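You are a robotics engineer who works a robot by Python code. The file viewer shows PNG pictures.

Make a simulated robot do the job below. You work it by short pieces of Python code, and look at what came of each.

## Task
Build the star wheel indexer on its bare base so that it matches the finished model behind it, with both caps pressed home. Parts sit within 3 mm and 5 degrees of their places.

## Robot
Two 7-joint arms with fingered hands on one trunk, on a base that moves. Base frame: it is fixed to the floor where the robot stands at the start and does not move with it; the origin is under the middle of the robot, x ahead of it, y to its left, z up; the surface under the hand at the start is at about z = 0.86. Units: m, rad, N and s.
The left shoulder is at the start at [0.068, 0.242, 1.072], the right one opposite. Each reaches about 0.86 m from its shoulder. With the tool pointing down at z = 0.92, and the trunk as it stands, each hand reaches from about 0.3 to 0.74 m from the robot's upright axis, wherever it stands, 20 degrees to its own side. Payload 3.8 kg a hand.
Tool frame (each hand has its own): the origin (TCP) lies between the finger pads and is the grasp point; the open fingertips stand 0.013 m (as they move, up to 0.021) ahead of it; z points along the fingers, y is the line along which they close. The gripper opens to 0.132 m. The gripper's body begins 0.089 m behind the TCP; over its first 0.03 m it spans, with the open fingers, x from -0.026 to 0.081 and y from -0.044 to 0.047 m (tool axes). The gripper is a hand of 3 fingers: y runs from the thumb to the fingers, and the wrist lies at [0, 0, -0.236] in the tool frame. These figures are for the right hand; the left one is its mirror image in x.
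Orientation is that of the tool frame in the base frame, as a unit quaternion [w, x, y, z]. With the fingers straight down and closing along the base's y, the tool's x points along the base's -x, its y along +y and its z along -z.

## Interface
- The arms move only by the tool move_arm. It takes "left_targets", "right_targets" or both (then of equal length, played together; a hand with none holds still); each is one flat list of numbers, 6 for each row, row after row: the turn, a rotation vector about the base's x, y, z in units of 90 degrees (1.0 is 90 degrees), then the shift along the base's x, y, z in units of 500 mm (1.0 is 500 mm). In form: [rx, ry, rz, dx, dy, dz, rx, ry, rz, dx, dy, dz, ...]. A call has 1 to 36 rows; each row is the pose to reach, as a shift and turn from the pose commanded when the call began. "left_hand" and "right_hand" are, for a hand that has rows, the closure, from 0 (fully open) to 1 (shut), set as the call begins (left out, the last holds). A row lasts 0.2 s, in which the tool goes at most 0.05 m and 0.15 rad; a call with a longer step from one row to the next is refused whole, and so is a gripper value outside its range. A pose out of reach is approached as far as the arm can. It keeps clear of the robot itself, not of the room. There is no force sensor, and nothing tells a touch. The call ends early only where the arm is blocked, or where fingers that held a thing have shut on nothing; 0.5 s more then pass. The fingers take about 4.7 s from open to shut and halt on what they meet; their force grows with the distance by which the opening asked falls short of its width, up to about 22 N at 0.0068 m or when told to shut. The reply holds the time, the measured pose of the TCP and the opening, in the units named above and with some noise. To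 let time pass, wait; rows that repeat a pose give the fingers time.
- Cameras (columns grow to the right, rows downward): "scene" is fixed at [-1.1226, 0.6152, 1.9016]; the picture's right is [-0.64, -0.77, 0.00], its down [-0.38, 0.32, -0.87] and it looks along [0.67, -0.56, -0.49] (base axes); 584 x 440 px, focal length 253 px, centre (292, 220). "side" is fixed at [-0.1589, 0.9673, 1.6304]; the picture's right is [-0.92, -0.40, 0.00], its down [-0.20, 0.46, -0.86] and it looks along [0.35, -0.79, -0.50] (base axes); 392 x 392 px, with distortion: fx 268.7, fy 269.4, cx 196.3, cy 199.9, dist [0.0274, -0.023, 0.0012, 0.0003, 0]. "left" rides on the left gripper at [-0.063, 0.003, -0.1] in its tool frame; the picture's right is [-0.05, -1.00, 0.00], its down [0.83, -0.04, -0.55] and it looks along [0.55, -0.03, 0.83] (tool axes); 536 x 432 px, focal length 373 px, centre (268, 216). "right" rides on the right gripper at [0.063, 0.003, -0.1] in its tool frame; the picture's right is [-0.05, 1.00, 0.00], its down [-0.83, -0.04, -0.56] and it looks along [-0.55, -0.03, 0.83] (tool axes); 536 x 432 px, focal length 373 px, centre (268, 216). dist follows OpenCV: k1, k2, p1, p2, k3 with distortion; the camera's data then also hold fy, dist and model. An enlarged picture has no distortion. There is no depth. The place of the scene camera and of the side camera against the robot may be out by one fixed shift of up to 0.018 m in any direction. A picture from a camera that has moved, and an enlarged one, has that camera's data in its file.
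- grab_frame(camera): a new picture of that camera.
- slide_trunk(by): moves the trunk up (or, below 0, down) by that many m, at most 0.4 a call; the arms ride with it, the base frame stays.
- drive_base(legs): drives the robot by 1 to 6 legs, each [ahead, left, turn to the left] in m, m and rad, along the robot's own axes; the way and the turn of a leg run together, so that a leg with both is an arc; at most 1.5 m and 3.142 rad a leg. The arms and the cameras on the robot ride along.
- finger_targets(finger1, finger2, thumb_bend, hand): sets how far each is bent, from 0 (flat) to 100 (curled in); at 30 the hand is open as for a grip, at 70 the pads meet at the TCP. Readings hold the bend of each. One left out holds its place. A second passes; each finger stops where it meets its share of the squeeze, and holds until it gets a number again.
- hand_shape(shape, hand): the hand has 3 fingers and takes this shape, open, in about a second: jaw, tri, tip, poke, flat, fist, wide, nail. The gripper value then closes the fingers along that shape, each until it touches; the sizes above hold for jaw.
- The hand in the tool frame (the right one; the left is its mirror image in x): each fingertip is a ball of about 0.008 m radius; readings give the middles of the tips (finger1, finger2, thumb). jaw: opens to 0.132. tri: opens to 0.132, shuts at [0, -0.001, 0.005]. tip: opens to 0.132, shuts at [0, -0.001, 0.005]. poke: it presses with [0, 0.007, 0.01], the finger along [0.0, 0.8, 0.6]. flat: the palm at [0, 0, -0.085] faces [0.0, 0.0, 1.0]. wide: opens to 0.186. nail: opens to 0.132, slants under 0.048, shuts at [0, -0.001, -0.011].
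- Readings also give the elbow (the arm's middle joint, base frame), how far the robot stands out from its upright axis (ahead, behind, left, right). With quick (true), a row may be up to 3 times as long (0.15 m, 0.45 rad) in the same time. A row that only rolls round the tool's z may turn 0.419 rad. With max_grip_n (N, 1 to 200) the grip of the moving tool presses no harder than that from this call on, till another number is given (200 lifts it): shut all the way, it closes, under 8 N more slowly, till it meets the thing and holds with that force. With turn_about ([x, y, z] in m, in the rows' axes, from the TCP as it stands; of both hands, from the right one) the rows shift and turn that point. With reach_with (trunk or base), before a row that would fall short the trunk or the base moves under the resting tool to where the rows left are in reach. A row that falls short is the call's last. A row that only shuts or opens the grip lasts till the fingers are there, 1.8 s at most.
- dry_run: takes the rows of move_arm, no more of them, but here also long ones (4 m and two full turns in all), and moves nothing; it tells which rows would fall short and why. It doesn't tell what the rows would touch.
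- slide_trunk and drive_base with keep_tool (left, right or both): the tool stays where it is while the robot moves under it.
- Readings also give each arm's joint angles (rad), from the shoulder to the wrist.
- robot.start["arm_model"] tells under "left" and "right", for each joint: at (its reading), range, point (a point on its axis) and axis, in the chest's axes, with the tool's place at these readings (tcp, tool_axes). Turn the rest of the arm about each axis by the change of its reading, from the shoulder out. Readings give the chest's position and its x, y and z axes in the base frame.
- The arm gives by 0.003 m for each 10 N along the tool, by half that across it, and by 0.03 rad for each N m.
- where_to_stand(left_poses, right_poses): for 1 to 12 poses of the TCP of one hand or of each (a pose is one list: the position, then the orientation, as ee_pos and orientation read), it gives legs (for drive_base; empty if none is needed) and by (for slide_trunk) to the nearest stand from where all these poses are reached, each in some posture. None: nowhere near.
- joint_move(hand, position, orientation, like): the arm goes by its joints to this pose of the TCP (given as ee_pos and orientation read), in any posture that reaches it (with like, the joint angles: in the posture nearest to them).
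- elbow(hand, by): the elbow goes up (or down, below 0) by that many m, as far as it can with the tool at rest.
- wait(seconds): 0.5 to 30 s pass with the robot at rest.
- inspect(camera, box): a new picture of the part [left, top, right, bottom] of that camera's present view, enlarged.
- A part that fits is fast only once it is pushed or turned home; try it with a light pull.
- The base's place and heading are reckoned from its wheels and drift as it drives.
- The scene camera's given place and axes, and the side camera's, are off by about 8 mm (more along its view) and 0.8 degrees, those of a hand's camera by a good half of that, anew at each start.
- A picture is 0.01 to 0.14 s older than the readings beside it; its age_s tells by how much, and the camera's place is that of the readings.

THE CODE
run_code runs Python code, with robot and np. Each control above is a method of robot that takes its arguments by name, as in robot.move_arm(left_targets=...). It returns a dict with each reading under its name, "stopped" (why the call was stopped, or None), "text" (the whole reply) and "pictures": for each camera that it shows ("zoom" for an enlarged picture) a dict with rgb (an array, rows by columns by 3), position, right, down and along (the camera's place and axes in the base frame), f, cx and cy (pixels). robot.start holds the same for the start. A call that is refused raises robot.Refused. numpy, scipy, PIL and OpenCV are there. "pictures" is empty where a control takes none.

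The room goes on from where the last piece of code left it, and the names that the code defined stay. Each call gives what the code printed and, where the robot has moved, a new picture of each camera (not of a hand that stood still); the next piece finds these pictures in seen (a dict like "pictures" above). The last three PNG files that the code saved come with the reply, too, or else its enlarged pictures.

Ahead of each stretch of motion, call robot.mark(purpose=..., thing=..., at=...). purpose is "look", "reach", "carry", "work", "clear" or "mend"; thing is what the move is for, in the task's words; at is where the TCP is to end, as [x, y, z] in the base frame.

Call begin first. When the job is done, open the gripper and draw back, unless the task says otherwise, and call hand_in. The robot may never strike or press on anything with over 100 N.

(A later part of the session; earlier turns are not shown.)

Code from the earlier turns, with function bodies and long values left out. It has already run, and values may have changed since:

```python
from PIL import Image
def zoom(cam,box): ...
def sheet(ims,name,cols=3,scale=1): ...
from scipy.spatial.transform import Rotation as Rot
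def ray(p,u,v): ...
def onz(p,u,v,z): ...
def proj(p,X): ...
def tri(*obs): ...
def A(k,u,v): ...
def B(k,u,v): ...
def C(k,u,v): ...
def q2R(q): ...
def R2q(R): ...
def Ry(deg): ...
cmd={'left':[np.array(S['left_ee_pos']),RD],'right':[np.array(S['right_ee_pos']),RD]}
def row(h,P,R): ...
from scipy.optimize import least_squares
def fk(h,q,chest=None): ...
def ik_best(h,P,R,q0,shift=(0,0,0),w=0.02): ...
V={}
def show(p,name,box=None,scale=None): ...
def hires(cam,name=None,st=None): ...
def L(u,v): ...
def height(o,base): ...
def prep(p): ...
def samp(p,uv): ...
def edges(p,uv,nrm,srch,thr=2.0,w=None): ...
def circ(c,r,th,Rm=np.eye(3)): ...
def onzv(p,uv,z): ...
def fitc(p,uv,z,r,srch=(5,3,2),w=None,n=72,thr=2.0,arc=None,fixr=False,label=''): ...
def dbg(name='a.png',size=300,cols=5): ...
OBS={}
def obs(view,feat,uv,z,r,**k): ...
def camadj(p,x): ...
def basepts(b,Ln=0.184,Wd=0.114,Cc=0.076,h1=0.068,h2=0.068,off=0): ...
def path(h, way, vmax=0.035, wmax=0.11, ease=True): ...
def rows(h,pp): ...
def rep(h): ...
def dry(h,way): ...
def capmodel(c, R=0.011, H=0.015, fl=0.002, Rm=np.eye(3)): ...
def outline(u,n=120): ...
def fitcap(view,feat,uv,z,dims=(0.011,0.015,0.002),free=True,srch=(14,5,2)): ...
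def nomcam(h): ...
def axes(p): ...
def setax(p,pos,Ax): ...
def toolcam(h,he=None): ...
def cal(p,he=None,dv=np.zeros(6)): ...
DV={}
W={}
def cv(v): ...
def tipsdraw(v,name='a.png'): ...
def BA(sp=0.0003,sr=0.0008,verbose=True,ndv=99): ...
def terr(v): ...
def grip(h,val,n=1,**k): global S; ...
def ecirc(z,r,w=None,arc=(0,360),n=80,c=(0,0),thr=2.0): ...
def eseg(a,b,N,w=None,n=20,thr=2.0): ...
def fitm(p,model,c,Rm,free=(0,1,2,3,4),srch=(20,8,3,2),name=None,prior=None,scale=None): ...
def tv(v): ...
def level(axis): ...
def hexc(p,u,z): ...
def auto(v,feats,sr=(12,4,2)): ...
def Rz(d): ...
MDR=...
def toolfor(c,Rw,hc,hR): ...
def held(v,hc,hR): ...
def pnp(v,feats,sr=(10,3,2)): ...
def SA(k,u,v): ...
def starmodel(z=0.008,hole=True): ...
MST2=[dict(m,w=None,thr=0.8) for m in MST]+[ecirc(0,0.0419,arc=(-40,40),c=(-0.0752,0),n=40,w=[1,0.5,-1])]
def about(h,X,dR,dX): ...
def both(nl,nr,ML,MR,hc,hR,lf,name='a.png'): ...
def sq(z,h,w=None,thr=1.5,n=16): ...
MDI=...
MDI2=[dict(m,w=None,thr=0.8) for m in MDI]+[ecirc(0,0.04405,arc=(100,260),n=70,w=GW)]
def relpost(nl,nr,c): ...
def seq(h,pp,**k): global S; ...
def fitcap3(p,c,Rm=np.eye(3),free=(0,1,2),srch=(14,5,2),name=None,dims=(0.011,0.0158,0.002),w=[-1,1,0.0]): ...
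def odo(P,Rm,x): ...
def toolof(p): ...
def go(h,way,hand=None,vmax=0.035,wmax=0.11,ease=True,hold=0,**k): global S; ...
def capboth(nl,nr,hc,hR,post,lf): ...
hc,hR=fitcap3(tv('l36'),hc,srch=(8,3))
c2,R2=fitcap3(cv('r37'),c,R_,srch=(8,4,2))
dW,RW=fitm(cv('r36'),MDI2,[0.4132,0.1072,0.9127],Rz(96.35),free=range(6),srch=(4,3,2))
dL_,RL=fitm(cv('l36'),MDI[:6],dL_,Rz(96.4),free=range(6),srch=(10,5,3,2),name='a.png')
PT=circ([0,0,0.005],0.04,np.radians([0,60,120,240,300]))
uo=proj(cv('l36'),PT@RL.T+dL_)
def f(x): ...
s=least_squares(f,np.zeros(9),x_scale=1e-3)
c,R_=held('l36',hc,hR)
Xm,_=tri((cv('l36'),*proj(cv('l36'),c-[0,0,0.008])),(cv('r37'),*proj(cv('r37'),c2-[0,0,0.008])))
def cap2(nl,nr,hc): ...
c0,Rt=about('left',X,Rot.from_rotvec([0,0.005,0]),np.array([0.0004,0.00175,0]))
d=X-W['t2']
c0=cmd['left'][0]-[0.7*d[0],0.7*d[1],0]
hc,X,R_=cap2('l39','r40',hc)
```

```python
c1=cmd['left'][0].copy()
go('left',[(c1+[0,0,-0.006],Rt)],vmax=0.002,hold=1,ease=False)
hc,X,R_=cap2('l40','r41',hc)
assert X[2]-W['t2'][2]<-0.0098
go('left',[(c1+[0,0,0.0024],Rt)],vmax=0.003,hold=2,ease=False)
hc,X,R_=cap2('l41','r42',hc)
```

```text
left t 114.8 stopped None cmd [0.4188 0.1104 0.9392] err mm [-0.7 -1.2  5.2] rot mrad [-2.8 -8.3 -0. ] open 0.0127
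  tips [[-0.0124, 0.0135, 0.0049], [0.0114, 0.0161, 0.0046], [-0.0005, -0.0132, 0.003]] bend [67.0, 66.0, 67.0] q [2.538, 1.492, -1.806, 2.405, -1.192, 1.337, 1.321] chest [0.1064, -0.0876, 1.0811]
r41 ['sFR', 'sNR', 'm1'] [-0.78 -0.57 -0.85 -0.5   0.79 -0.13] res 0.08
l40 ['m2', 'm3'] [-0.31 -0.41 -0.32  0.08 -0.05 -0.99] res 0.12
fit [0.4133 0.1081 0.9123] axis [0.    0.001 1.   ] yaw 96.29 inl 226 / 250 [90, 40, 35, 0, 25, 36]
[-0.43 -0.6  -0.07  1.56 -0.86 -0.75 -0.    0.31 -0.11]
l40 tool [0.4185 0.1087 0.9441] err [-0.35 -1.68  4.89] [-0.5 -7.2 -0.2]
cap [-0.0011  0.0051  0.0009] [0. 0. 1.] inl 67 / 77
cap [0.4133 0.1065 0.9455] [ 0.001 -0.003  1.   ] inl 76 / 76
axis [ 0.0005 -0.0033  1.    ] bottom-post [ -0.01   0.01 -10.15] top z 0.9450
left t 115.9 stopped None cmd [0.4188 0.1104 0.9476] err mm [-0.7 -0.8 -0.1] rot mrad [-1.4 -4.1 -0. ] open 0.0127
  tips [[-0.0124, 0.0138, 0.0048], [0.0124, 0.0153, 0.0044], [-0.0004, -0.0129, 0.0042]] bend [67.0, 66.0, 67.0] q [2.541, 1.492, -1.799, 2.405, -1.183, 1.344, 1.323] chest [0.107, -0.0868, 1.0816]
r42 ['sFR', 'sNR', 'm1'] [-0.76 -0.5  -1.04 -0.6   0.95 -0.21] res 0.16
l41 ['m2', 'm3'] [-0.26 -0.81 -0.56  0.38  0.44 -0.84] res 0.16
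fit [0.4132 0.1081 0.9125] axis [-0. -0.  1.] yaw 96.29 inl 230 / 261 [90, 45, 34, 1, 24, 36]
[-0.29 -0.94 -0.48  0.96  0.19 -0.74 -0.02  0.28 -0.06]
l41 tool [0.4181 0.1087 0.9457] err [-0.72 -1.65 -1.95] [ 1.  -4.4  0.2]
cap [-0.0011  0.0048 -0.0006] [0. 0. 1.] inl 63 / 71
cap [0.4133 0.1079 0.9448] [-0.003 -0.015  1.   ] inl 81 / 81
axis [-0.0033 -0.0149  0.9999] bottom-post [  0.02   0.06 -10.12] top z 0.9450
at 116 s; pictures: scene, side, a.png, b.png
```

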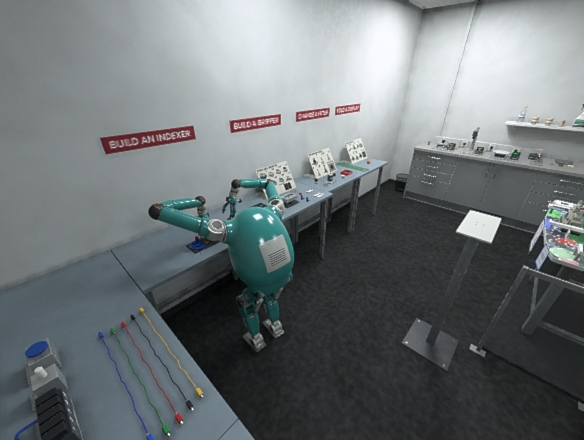

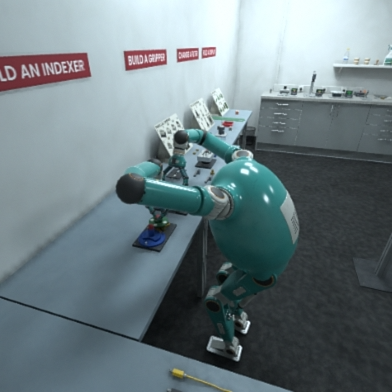

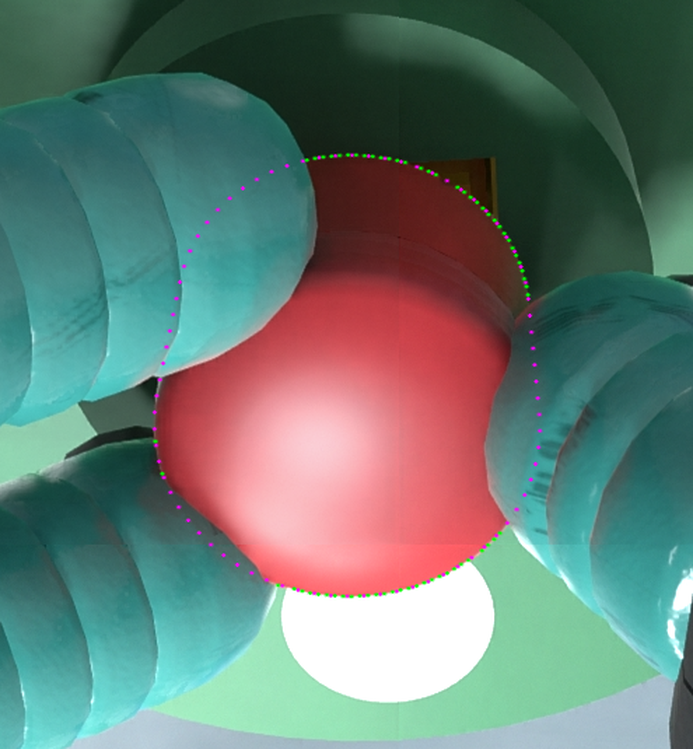

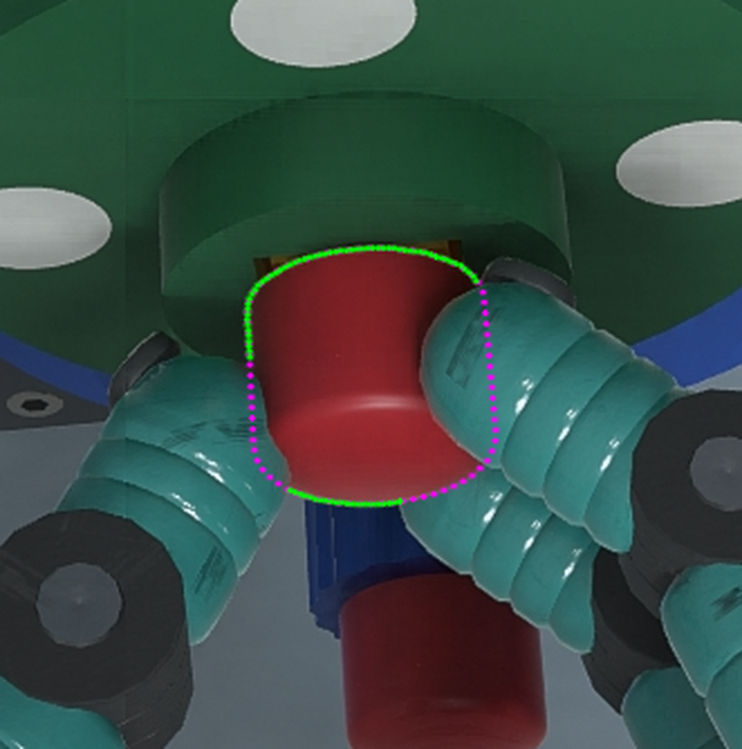

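```python
robot.mark(purpose='clear',thing='second red cap',at=[0.425,0.23,1.08])
grip('left',0.68)
c0=cmd['left'][0].copy()
go('left',[(c0+[0,0,0.035],Ry(90)),([0.425,0.23,1.08],Ry(90))],hand=0.0,vmax=0.03,hold=1)
hires('left','l42');hires('right','r43')
pnp('l42',['sFL','sNL','sFR','sNR','m1','m2']);pnp('r43',['sFR','sNR','m1','sNL'])
print('posts',W['t1'],W['t2'],'base yaw',np.degrees(W['par'][3]))
print('driver');fitm(cv('l42'),[MDR[0],MDR[1],MDR[3]],[*W['t1'][:2],0.872],Rz(96.7),free=range(6),srch=(8,3,2))
print('star');fitm(cv('r43'),MST2[3:10]+MST2[-1:],[*W['t2'][:2],0.883],Rz(96.7),free=range(6),srch=(5,3,2))
print('dial');fitm(cv('r43'),MDI2,dW,RW,free=range(6),srch=(5,3,2))
for k in('t1','t2'): fitcap3(cv('r43'),W[k]+[0,0,0.006],free=(0,2,3,4))
show(V['l42'],'a.png',scale=0.6)
Image.fromarray(V['r43']['rgb'][420:1200,750:1550][::-1,::-1]).save('b.png')
sheet([zoom('side',[120,175,205,260])['rgb']],'c.png',scale=2)
```

```text
left t 117.3 stopped None cmd [0.4188 0.1104 0.9476] err mm [-0.4 -0.6 -0.9] rot mrad [-1.4 -4.1 -1.4] open 0.0424
  tips [[-0.0112, 0.0286, 0.0055], [0.0124, 0.029, 0.0054], [0.0, -0.0299, 0.0033]] bend [57.0, 57.0, 57.0] q [2.541, 1.492, -1.799, 2.402, -1.18, 1.349, 1.318] chest [0.1067, -0.0866, 1.0816]
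left t 119.5 stopped None cmd [0.425 0.23  1.08 ] err mm [ 0.  -0.6 -0.4] rot mrad [-5.7 -2.8  0. ] open 0.13
  tips [[-0.0121, 0.0747, 0.0049], [0.0125, 0.0743, 0.0052], [0.0, -0.0747, 0.0036]] bend [30.0, 30.0, 31.0] q [2.674, 1.799, -1.613, 2.103, -0.988, 1.859, 0.906] chest [0.1066, -0.0865, 1.0816]
l42 ['sFL', 'sNL', 'sFR', 'sNR', 'm1', 'm2'] [ 0.71 -0.75  0.23  0.39 -0.71 -1.58] res 0.23
r43 ['sFR', 'sNR', 'm1', 'sNL'] [-0.85 -0.52 -0.9  -0.93  0.78 -0.26] res 0.12
posts [0.4045 0.1823 0.9393] [0.4134 0.1076 0.9393] base yaw 96.73161419752257
driver
fit [0.4049 0.1832 0.8734] axis [ 0.004 -0.012  1.   ] yaw 96.86 inl 252 / 313 [93, 99, 60]
star
fit [0.4132 0.1074 0.883 ] axis [-0.001  0.01   1.   ] yaw 96.56 inl 172 / 178 [18, 14, 14, 38, 14, 14, 20, 40]
dial
fit [0.4132 0.1071 0.9126] axis [-0.  0.  1.] yaw 96.30 inl 382 / 427 [123, 58, 4, 36, 36, 36, 1, 5, 10, 5, 68]
cap [0.4045 0.1823 0.9449] [ 0.    -0.012  1.   ] inl 160 / 160
cap [0.4132 0.1076 0.9449] [-0.008 -0.017  1.   ] inl 159 / 159
at 120 s; pictures: scene, left, side, a.png, b.png, c.png
```

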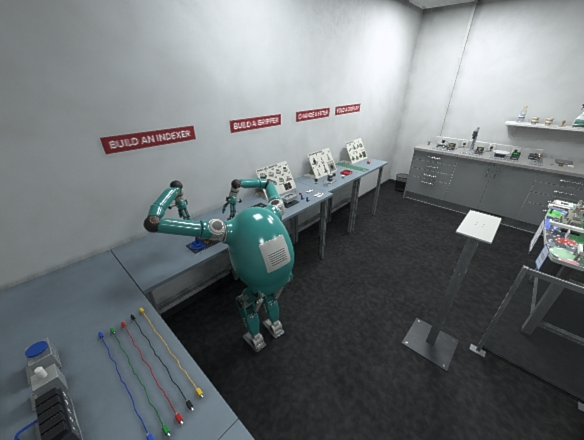

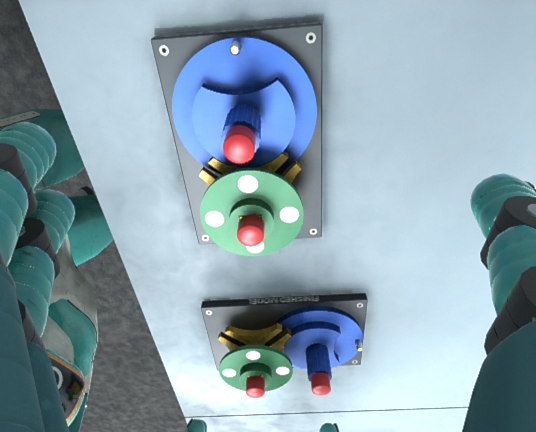

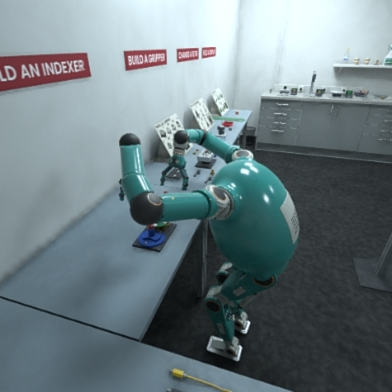

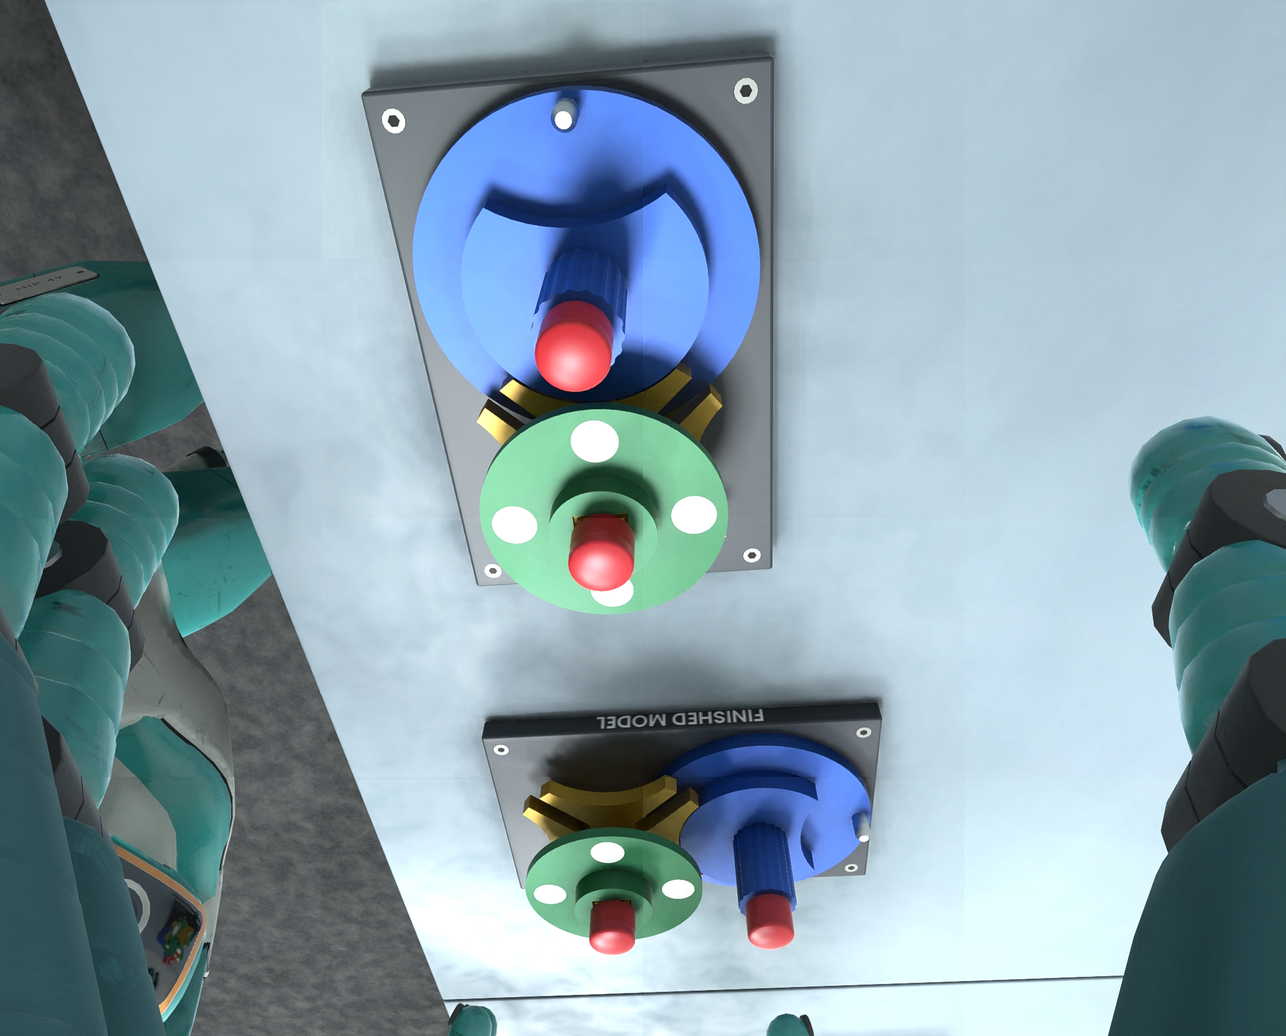

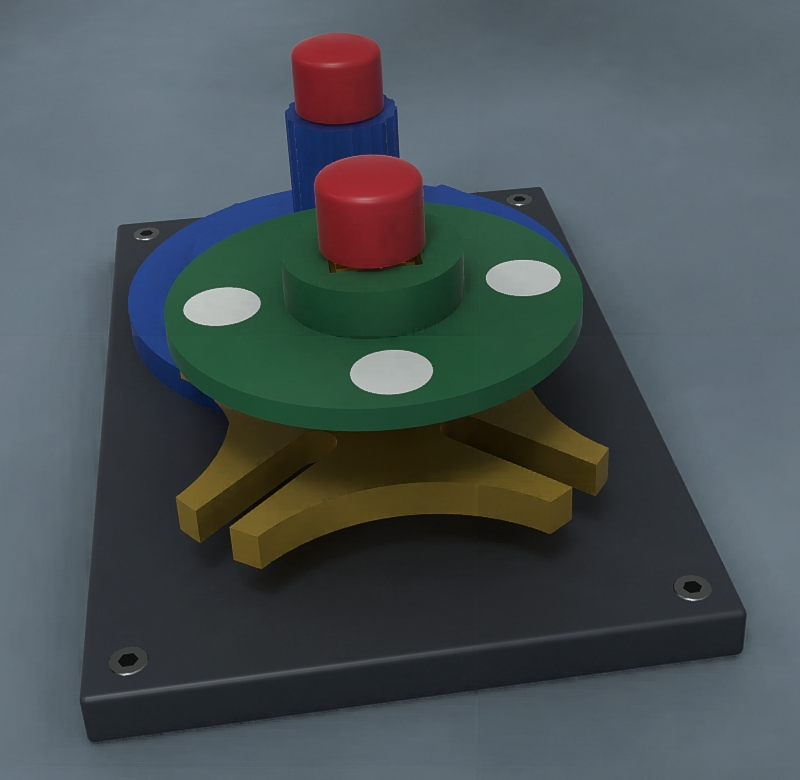

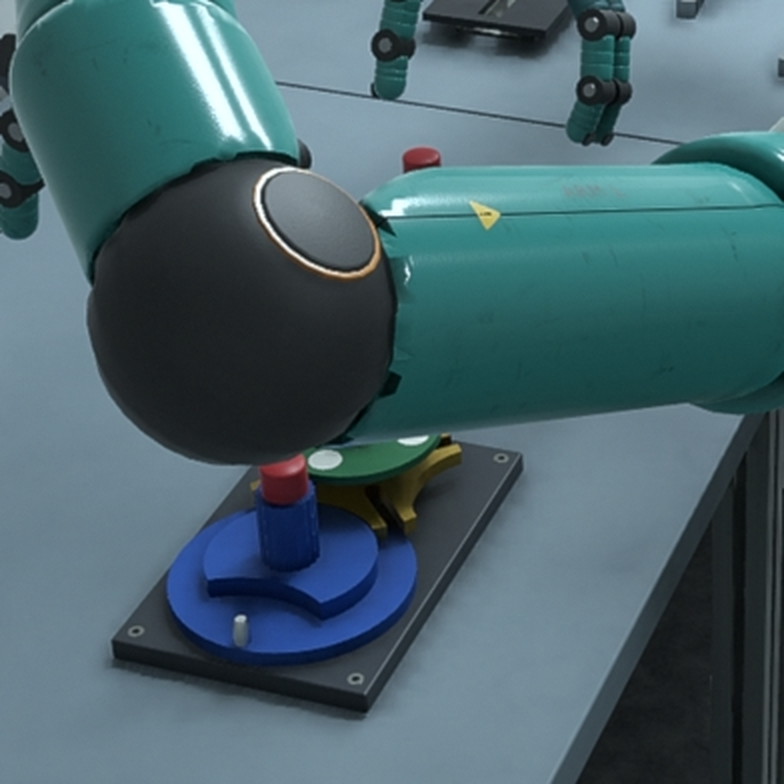

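Request:
hand_in()

```text
Handed in.
```

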